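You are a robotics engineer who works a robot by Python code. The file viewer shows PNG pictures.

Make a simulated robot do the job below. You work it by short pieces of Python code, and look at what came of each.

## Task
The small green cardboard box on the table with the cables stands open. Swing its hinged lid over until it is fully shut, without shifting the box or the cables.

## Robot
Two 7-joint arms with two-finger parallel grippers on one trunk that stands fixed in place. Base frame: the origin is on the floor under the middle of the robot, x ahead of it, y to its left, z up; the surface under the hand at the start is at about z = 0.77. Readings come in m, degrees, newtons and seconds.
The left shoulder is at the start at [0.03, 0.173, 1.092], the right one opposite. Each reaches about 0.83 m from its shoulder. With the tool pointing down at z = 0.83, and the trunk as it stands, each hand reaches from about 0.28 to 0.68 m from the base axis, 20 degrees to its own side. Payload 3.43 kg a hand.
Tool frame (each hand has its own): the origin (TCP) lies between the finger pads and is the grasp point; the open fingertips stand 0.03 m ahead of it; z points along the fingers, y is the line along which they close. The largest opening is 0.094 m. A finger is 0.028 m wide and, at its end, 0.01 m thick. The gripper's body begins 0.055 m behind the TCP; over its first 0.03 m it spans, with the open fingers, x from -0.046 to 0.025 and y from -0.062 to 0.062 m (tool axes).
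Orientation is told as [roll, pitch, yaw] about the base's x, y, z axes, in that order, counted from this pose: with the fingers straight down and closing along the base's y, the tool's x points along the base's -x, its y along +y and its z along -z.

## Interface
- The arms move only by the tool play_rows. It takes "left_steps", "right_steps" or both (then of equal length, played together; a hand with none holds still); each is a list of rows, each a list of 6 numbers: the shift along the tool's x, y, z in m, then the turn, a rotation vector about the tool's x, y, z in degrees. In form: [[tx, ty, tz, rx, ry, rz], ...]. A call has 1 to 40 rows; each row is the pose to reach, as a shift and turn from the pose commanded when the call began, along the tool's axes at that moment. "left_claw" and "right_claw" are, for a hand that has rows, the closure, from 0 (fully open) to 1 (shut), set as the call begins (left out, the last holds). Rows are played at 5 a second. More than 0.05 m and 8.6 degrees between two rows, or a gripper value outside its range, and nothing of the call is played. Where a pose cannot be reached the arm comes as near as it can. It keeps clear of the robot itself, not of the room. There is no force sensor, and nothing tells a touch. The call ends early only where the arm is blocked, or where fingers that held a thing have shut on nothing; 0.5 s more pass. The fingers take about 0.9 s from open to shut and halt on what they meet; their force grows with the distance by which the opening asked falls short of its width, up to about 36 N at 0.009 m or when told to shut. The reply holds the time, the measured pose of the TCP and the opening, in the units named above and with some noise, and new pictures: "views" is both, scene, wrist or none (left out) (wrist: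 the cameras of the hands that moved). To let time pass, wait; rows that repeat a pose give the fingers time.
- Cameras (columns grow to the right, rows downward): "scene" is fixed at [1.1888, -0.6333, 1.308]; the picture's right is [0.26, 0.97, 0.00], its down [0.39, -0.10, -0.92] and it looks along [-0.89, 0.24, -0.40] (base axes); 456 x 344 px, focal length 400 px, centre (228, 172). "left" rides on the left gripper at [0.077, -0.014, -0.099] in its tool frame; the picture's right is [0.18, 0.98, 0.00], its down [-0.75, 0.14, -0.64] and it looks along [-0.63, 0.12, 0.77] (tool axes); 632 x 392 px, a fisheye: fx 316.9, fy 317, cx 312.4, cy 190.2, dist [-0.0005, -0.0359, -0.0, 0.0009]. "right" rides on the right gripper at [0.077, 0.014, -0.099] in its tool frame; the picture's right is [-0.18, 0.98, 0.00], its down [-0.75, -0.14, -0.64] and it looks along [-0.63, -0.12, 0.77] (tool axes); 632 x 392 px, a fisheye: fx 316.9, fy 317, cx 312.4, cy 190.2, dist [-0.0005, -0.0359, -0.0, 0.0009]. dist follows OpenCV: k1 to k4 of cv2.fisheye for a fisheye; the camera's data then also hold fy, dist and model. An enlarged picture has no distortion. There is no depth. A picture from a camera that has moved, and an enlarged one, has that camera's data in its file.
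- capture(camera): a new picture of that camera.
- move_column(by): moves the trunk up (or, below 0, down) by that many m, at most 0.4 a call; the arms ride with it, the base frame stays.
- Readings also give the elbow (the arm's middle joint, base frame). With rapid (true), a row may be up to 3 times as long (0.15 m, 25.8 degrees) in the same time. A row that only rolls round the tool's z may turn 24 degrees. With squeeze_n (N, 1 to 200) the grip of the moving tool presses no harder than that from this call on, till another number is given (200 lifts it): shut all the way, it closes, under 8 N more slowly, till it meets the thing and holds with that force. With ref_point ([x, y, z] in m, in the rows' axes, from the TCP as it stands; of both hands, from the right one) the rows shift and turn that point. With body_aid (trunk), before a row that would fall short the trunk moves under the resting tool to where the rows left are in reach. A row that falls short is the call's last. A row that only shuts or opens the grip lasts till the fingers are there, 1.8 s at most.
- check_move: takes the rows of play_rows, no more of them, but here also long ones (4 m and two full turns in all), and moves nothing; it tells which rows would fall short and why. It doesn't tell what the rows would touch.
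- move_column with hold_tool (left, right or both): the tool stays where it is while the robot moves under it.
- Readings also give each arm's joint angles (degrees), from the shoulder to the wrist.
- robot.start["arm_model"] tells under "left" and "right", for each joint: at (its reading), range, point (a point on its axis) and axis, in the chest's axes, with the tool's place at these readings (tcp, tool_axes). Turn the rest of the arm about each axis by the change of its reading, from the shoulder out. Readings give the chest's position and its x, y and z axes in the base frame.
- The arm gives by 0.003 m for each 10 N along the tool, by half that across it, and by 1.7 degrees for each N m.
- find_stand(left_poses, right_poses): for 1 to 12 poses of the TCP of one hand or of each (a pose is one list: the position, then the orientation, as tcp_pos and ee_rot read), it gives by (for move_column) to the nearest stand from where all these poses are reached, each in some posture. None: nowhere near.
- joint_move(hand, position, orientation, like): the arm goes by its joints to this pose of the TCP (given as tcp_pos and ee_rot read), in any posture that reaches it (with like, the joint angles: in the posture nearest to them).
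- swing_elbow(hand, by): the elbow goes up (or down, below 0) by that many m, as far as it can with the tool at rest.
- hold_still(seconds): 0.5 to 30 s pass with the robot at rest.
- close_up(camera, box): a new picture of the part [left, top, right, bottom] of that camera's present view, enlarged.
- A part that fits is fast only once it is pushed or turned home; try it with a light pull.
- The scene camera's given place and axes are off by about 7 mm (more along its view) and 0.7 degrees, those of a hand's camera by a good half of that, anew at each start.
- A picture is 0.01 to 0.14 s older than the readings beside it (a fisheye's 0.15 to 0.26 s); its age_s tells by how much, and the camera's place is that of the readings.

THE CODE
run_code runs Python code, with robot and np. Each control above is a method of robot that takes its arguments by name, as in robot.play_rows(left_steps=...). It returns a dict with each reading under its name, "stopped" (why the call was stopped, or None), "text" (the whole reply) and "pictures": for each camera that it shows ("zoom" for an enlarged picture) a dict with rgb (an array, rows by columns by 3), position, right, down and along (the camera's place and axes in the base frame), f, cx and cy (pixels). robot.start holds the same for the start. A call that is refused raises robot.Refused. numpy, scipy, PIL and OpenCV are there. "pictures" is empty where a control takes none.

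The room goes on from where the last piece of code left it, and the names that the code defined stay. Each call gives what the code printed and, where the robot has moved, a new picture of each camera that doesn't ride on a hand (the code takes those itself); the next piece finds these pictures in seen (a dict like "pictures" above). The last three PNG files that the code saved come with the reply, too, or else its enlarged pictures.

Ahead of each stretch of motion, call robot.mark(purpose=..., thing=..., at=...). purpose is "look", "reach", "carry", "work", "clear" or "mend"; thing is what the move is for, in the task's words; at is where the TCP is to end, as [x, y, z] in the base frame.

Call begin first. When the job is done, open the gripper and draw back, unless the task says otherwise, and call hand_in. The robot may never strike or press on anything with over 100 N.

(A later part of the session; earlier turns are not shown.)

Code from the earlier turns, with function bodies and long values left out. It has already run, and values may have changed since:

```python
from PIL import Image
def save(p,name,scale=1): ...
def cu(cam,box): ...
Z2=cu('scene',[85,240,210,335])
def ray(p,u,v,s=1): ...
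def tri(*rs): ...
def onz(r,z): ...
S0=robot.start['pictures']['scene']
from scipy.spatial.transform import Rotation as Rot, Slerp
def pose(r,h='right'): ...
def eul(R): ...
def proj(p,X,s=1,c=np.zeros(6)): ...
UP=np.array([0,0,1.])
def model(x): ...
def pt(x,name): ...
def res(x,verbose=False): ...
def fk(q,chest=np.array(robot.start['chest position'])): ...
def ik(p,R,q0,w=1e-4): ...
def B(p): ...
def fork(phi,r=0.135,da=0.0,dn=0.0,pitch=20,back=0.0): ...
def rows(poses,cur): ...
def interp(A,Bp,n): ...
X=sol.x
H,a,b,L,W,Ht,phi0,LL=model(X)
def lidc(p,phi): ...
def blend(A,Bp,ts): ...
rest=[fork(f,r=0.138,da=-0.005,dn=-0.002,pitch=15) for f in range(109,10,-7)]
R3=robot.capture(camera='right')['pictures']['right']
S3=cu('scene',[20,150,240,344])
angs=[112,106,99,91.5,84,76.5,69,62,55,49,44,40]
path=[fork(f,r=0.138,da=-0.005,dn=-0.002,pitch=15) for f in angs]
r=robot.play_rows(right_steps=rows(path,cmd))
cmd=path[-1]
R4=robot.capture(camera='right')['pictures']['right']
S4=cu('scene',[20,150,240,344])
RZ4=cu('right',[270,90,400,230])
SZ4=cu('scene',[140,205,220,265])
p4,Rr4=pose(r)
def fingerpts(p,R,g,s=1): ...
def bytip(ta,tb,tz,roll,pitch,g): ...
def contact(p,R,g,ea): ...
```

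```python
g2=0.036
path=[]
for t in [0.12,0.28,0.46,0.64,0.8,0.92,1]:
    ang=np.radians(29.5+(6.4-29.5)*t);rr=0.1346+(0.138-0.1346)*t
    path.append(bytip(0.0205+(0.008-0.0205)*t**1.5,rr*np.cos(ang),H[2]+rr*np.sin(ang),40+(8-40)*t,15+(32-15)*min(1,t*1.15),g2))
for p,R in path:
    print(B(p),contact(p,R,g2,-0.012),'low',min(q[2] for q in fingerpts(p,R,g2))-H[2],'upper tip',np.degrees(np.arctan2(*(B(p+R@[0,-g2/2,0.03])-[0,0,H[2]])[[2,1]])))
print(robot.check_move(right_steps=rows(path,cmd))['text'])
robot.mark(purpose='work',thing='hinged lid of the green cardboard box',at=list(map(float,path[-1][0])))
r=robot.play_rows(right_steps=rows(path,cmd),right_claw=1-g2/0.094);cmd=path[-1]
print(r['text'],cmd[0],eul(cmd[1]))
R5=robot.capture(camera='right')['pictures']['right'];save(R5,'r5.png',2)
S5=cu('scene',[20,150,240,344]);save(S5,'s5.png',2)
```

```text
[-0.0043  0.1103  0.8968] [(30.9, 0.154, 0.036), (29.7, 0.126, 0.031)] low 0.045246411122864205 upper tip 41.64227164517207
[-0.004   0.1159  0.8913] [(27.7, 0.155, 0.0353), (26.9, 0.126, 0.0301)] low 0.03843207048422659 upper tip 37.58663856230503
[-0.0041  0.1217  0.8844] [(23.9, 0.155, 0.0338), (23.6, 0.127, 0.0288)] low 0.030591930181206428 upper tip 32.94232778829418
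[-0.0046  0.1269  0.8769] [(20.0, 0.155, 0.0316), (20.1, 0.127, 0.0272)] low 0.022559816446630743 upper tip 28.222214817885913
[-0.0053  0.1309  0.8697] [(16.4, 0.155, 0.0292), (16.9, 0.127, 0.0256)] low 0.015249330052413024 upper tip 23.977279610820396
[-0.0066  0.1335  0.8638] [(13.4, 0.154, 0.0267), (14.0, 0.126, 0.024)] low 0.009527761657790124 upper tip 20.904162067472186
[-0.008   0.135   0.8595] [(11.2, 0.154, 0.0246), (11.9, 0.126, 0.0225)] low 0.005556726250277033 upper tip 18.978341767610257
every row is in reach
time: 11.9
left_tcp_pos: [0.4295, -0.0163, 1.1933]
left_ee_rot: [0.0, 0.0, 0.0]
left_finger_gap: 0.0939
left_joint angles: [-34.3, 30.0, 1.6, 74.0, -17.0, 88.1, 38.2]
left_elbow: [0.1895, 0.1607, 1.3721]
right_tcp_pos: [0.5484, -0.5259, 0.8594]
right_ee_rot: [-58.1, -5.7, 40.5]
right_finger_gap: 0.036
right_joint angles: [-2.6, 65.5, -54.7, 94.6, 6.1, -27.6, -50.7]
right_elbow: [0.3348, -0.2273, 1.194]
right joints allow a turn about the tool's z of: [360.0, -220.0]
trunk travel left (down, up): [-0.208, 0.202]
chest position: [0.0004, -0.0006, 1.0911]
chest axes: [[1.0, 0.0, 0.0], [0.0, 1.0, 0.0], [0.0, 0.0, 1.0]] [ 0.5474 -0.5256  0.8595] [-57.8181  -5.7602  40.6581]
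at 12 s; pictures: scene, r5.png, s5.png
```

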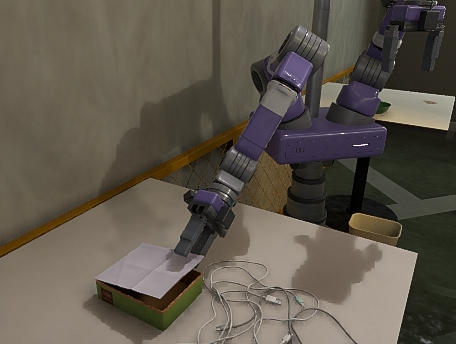

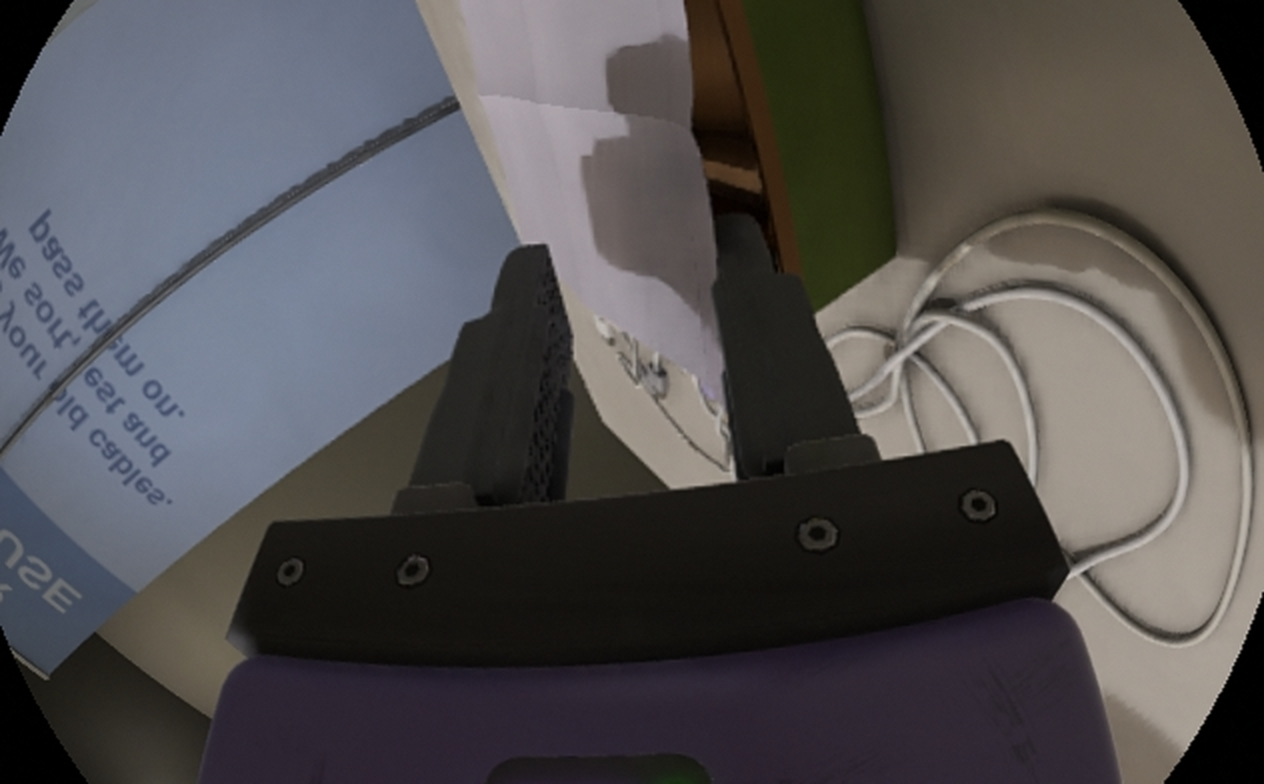

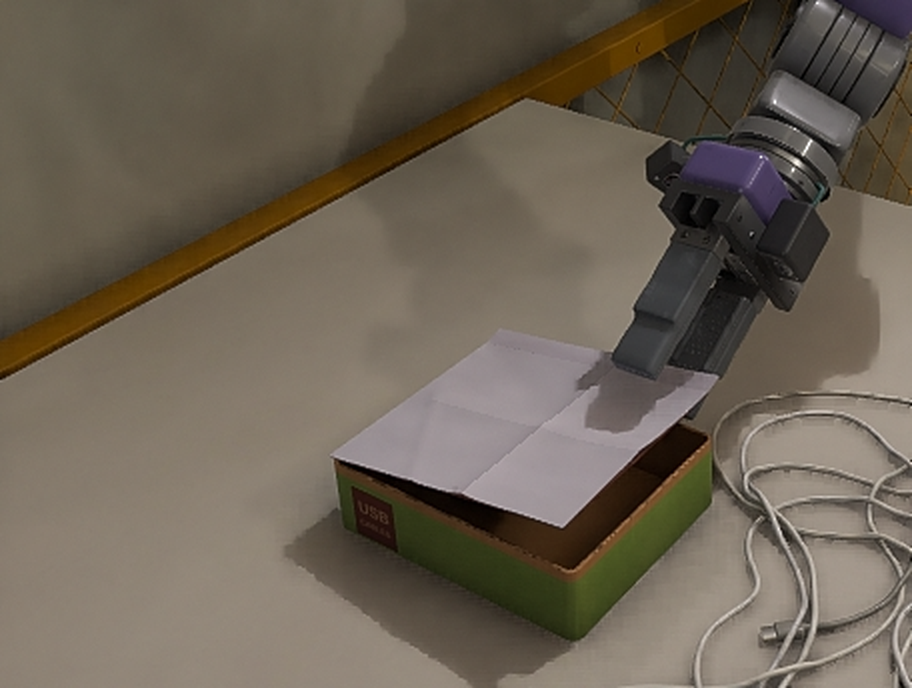

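```python
path=[bytip(ta,0.1372,tz,ro,pi,g2) for ta,tz,ro,pi in [(0.003,0.8265,6.5,32),(-0.002,0.8235,5,32),(-0.007,0.819,3.5,32),(-0.012,0.815,2,32),(-0.018,0.813,1,32),(-0.025,0.813,1,32)]]
robot.mark(purpose='work',thing='hinged lid of the green cardboard box',at=list(map(float,path[-1][0])))
r=robot.play_rows(right_steps=rows(path,cmd));cmd=path[-1]
print(r['text'],cmd[0],eul(cmd[1]))
R6=robot.capture(camera='right')['pictures']['right'];save(R6,'r6.png',2)
S6=cu('scene',[85,240,210,335]);save(S6,'s6.png',2)
```

```text
time: 13.8
left_tcp_pos: [0.4295, -0.0162, 1.1933]
left_ee_rot: [0.0, 0.0, 0.0]
left_finger_gap: 0.0939
left_joint angles: [-34.3, 30.1, 1.6, 74.0, -17.0, 88.1, 38.2]
left_elbow: [0.1895, 0.1607, 1.3721]
right_tcp_pos: [0.5265, -0.5007, 0.8445]
right_ee_rot: [-58.0, -0.5, 43.8]
right_finger_gap: 0.036
right_joint angles: [-6.7, 68.5, -56.8, 101.4, 7.3, -32.6, -53.2]
right_elbow: [0.3403, -0.2008, 1.1867]
right joints allow a turn about the tool's z of: [360.0, -210.0]
trunk travel left (down, up): [-0.208, 0.202]
chest position: [0.0004, -0.0005, 1.0911]
chest axes: [[1.0, 0.0, 0.0], [0.0, 1.0, -0.0001], [0.0, 0.0001, 1.0]] [ 0.5258 -0.5007  0.8442] [-57.9972  -0.7192  43.8226]
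at 14 s; pictures: scene, r6.png, s6.png
```

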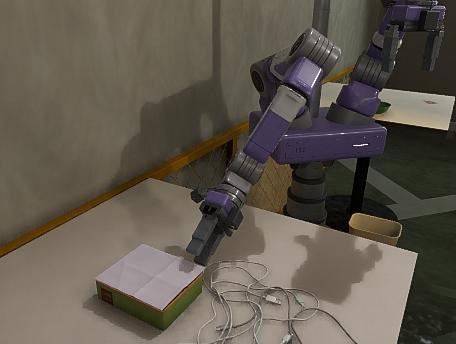

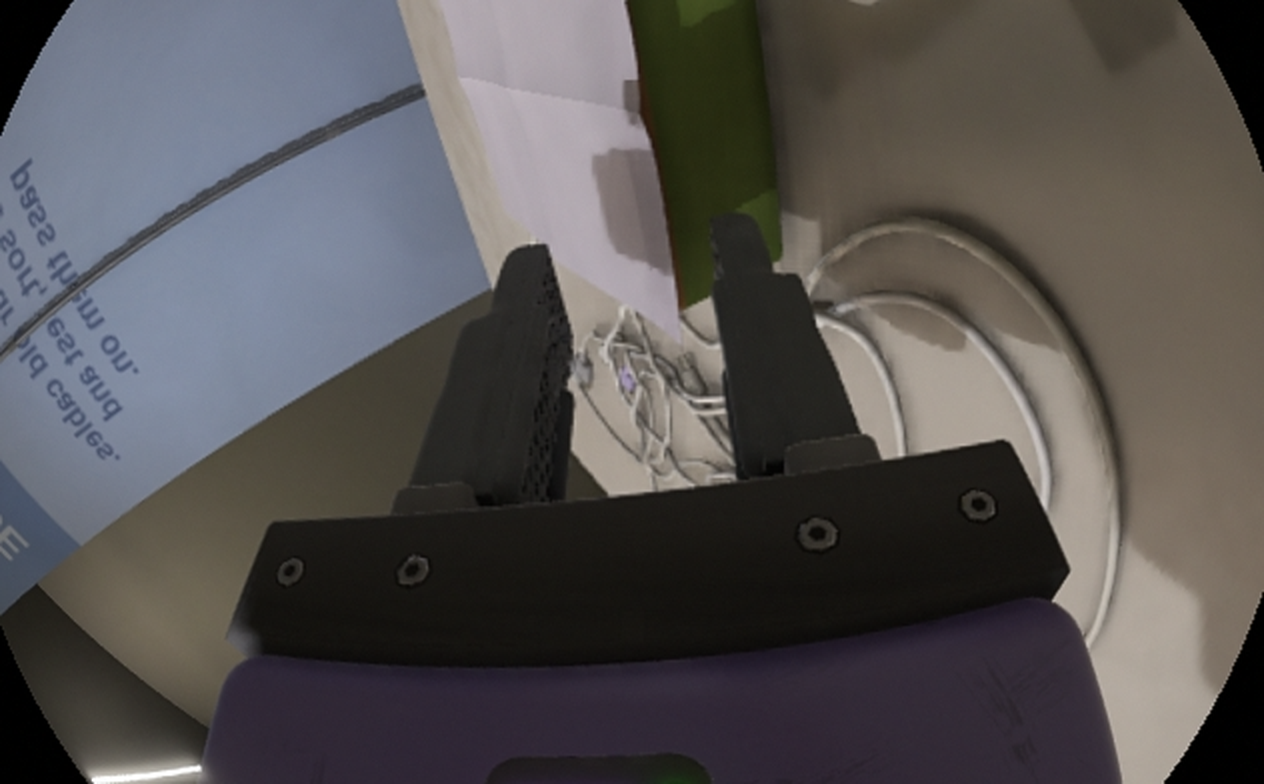

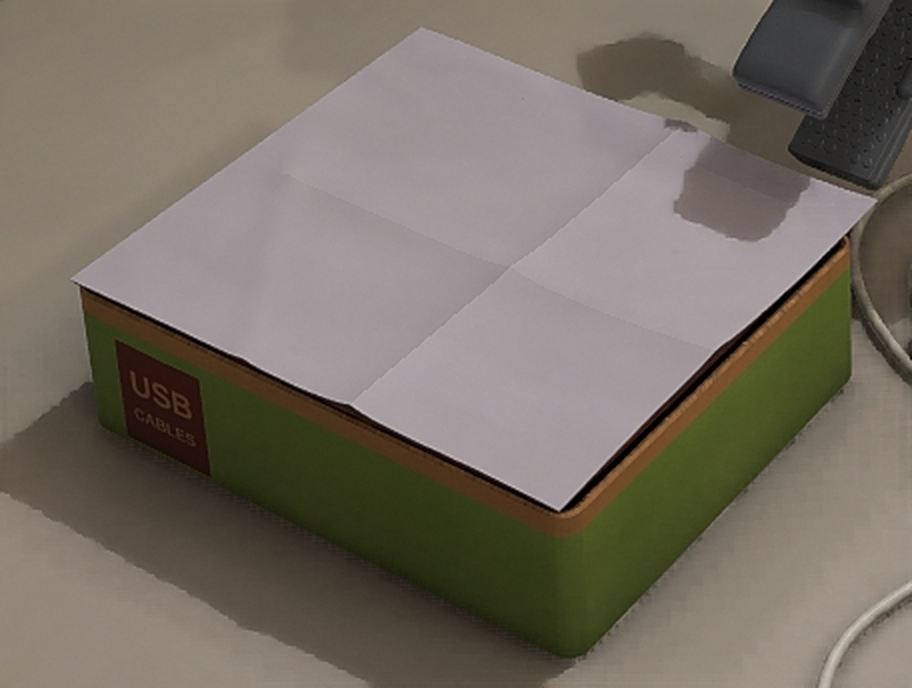

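```python
A1=cu('scene',[135,268,211,325]);Image.fromarray(np.clip((A1['rgb']/255.)**0.6*255,0,255).astype('uint8')).resize((1368,1032),Image.LANCZOS).save('a1.png')
A2=cu('scene',[92,268,168,325]);Image.fromarray(np.clip((A2['rgb']/255.)**0.6*255,0,255).astype('uint8')).resize((1368,1032),Image.LANCZOS).save('a2.png')
A3=cu('right',[280,80,390,190]);save(A3,'a3.png',1.5)
def cray(p,uv,s,c):
    M=np.array([p['right'],p['down'],p['along']]);o,d=ray(p,*uv,s)
    return o+M.T@c[:3],M.T@Rot.from_rotvec(c[3:]).inv().apply(M@d)
Q,e=tri(cray(S6,(877,200),2,X[:6]),cray(R6,(680,344),2,X[6:12]));print('paper corner',B(Q),e,'rim',H[2])
def ona(rr,av):
    o,d=rr;return o+d*(av-(o-H)@a)/(d@a)
e0=B(ona(cray(S6,(421,27),2,X[:6]),-0.012));e1=B(ona(cray(S6,(877,200),2,X[:6]),-0.012));print(e0,e1,np.degrees(np.arctan2(e1[2]-e0[2],e1[1]-e0[1])))
e0=B(ona(cray(S6,(71,280),2,X[:6]),0.123));e1=B(ona(cray(S6,(560,511),2,X[:6]),0.123));print(e0,e1,np.degrees(np.arctan2(e1[2]-e0[2],e1[1]-e0[1])))
```

```text
paper corner [-0.0122  0.1626  0.8196] [0.001, 0.001] rim 0.8130739900584918
[-0.012  -0.0009  0.8173] [-0.012   0.1616  0.8192] 0.6469016671897079
[ 0.123  -0.0007  0.816 ] [0.123  0.1619 0.817 ] 0.37478294612242496
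at 14 s; pictures: a1.png, a2.png, a3.png
```

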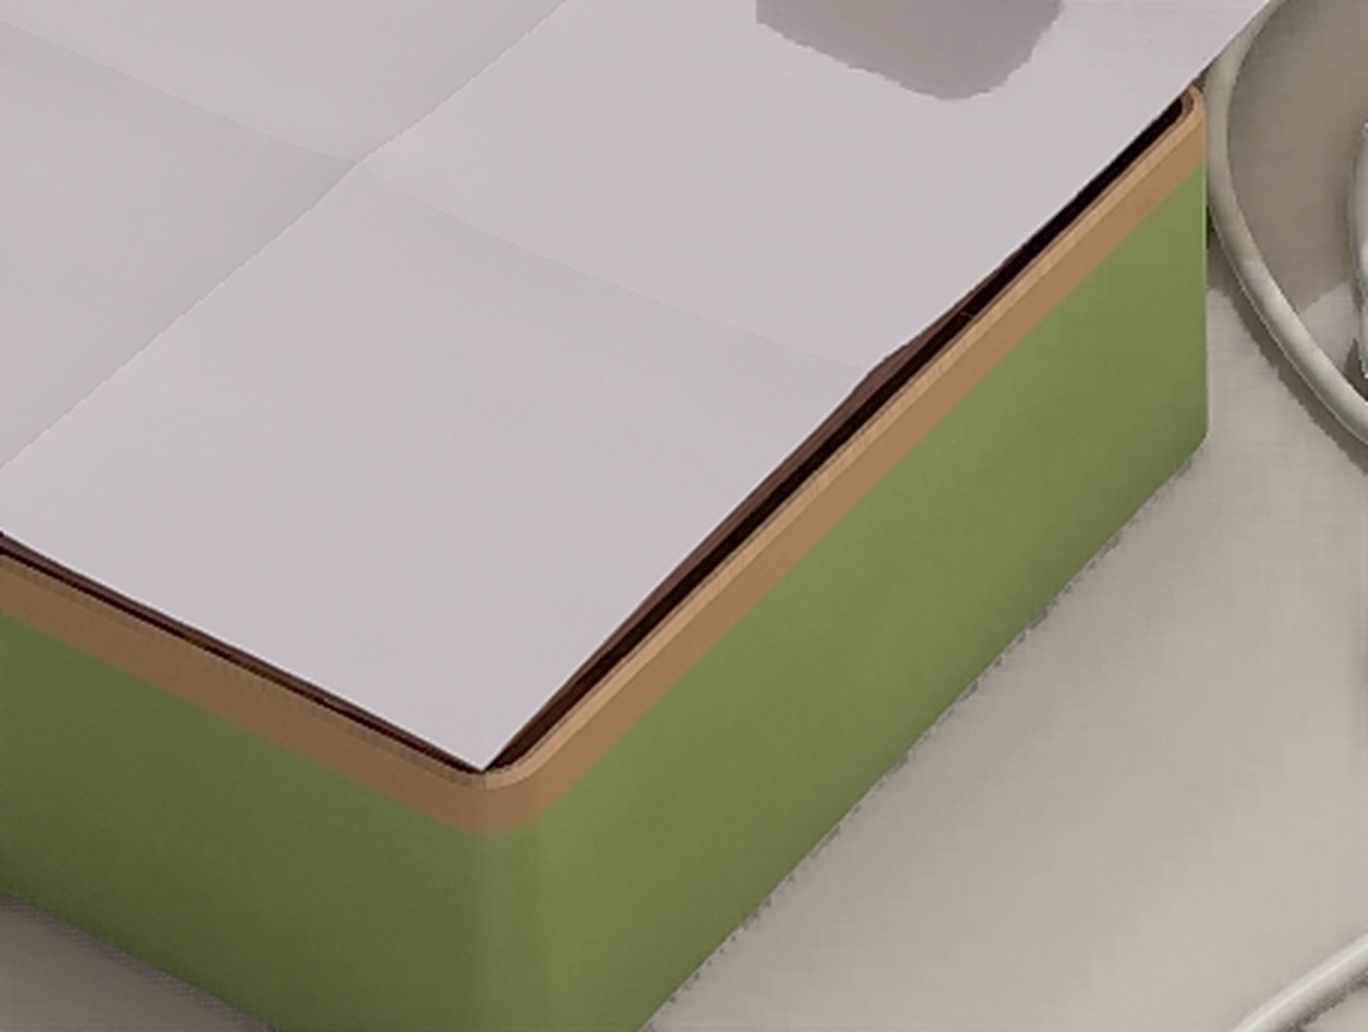

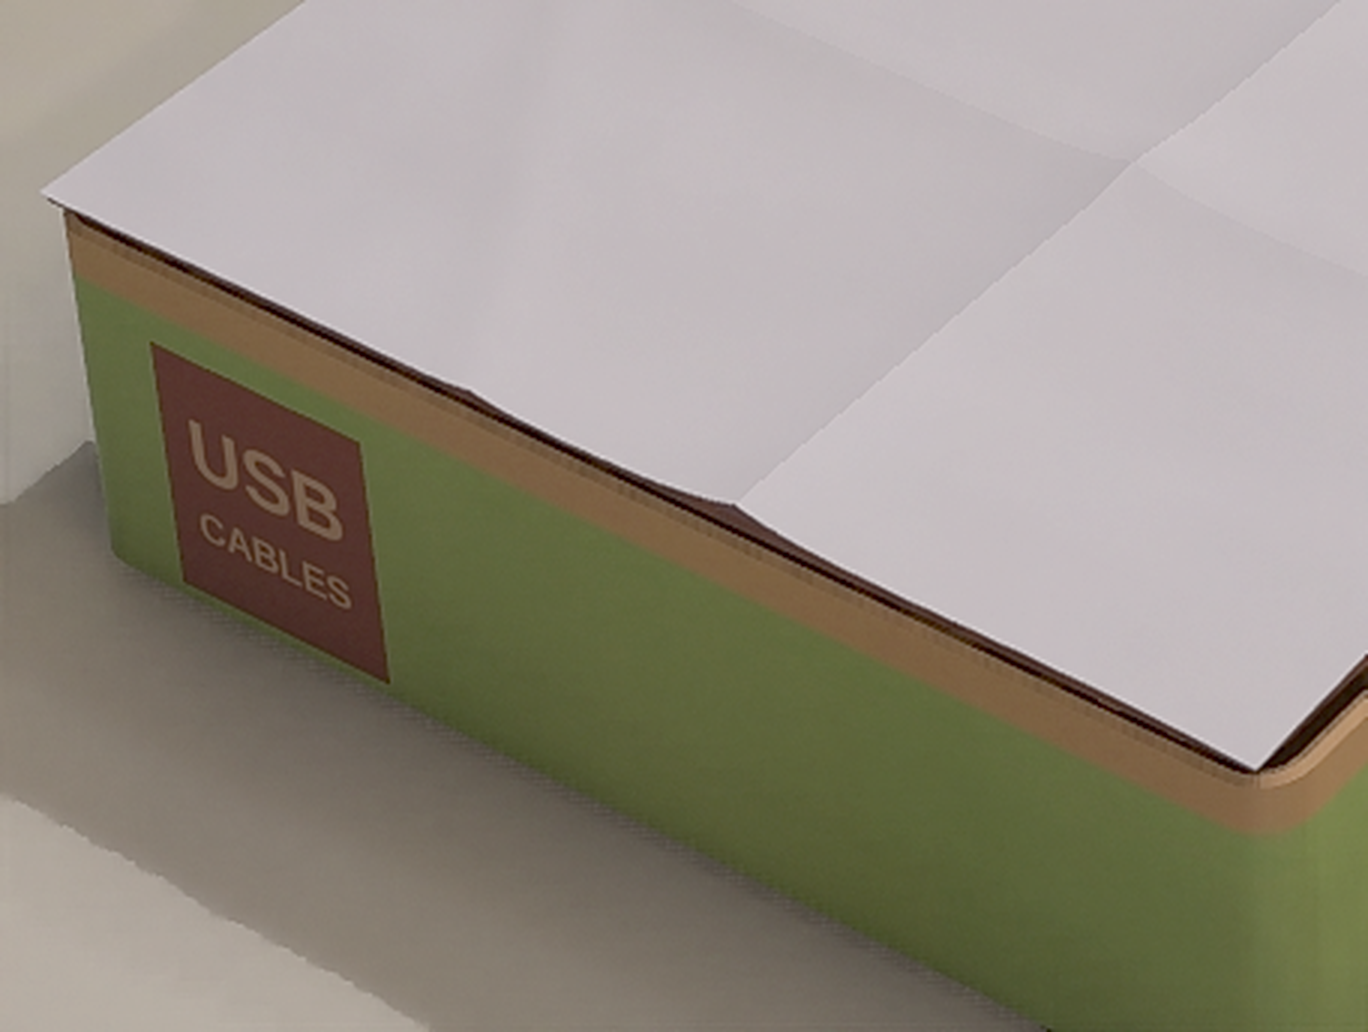

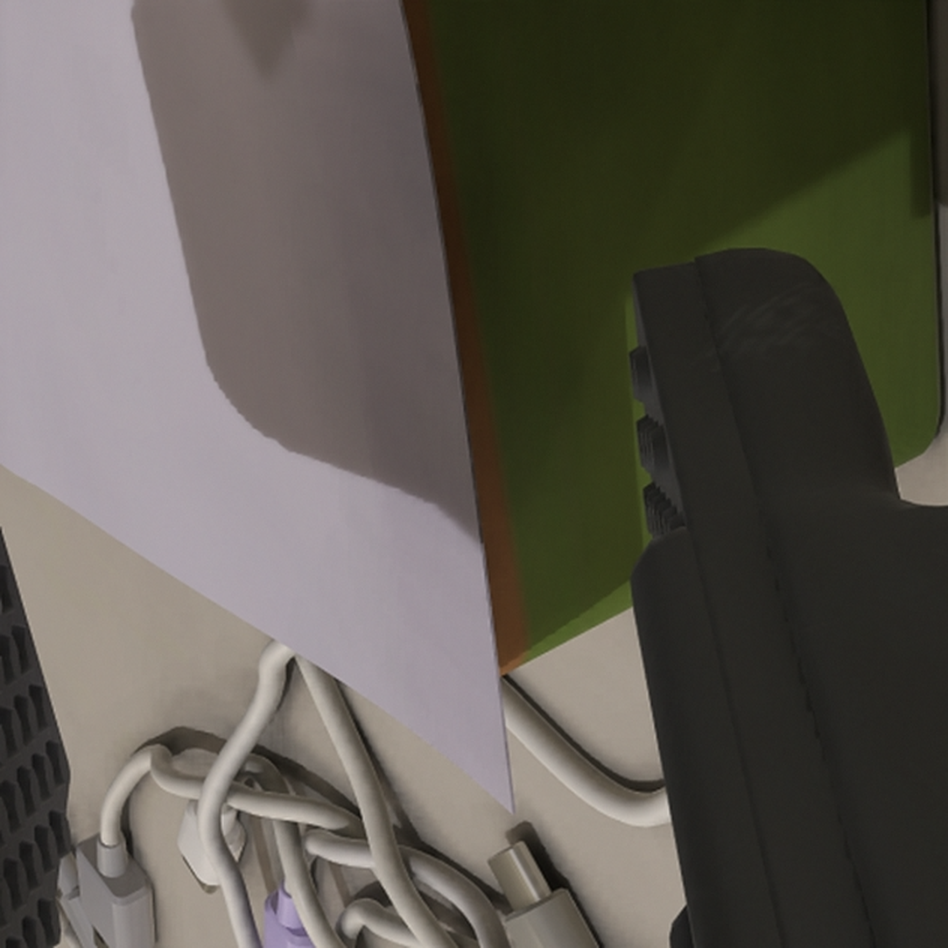

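```python
end=(cmd[0]-a*0.05+UP*0.13,cmd[1])
path=blend(cmd,end,[0.16,0.42,0.68,0.88,1])
print(robot.check_move(right_steps=rows(path,cmd))['text'])
robot.mark(purpose='clear',thing='hinged lid of the green cardboard box',at=list(map(float,end[0])))
r=robot.play_rows(right_steps=rows(path,cmd),right_claw=0);cmd=end
print(r['text'])
E=cu('scene',[85,240,210,335])
Image.fromarray(np.hstack([Z2['rgb'],E['rgb']])).resize((1368,516),Image.LANCZOS).save('e1.png')
SE=robot.capture(camera='scene')['pictures']['scene']
Image.fromarray(np.vstack([S0['rgb'][235:,80:380],SE['rgb'][235:,80:380]])).resize((1200,872),Image.LANCZOS).save('e2.png')
```

```text
every row is in reach
time: 15.2
left_tcp_pos: [0.4295, -0.0163, 1.1932]
left_ee_rot: [0.0, 0.0, 0.0]
left_finger_gap: 0.0939
left_joint angles: [-34.3, 30.1, 1.6, 74.0, -17.0, 88.1, 38.2]
left_elbow: [0.1895, 0.1607, 1.3721]
right_tcp_pos: [0.4902, -0.4642, 0.9755]
right_ee_rot: [-58.0, -0.6, 43.8]
right_finger_gap: 0.0938
right_joint angles: [-26.0, 49.2, -68.3, 118.8, 2.5, -26.7, -58.1]
right_elbow: [0.2713, -0.1643, 1.307]
right joints allow a turn about the tool's z of: [360.0, -220.0]
trunk travel left (down, up): [-0.208, 0.202]
chest position: [0.0004, -0.0006, 1.0911]
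chest axes: [[1.0, 0.0, -0.0001], [0.0, 1.0, 0.0], [0.0001, 0.0, 1.0]]
at 15 s; pictures: scene, e1.png, e2.png
```

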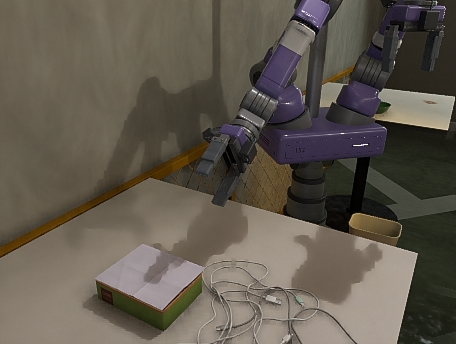

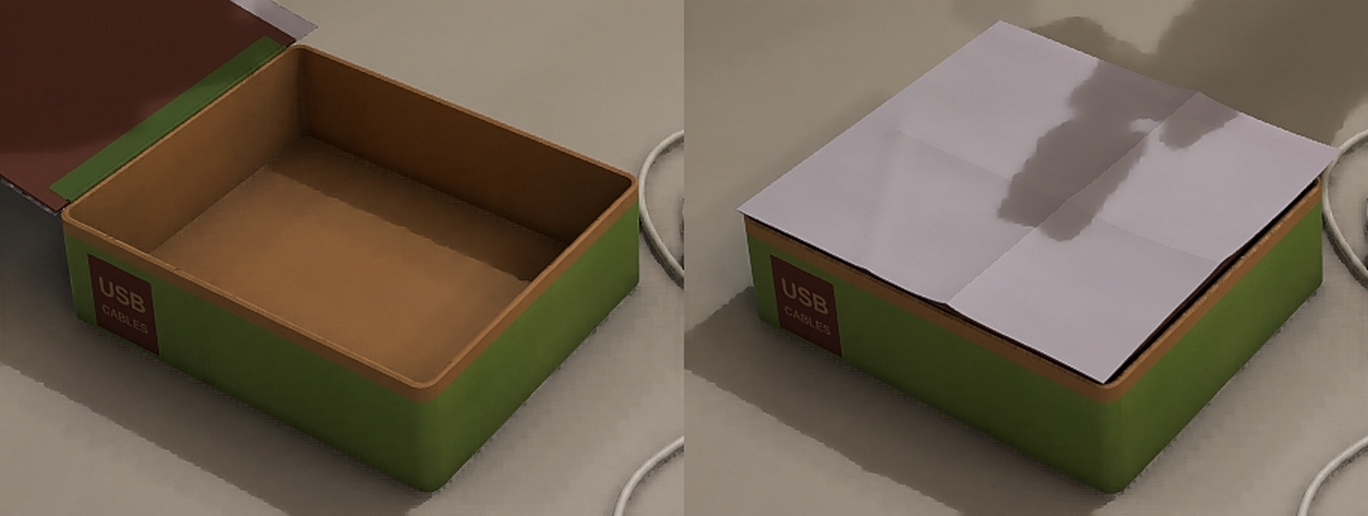

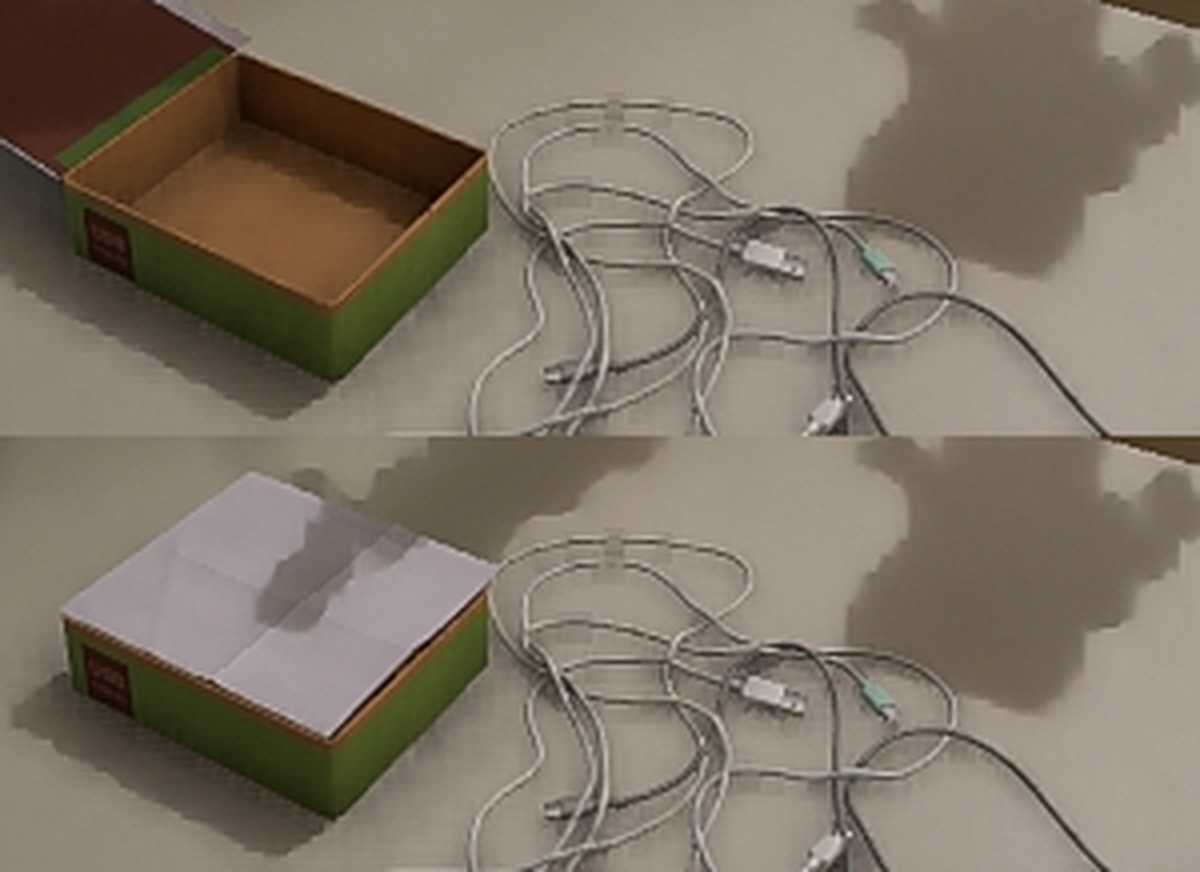

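Request:
hand_in()

```text
Handed in.
```

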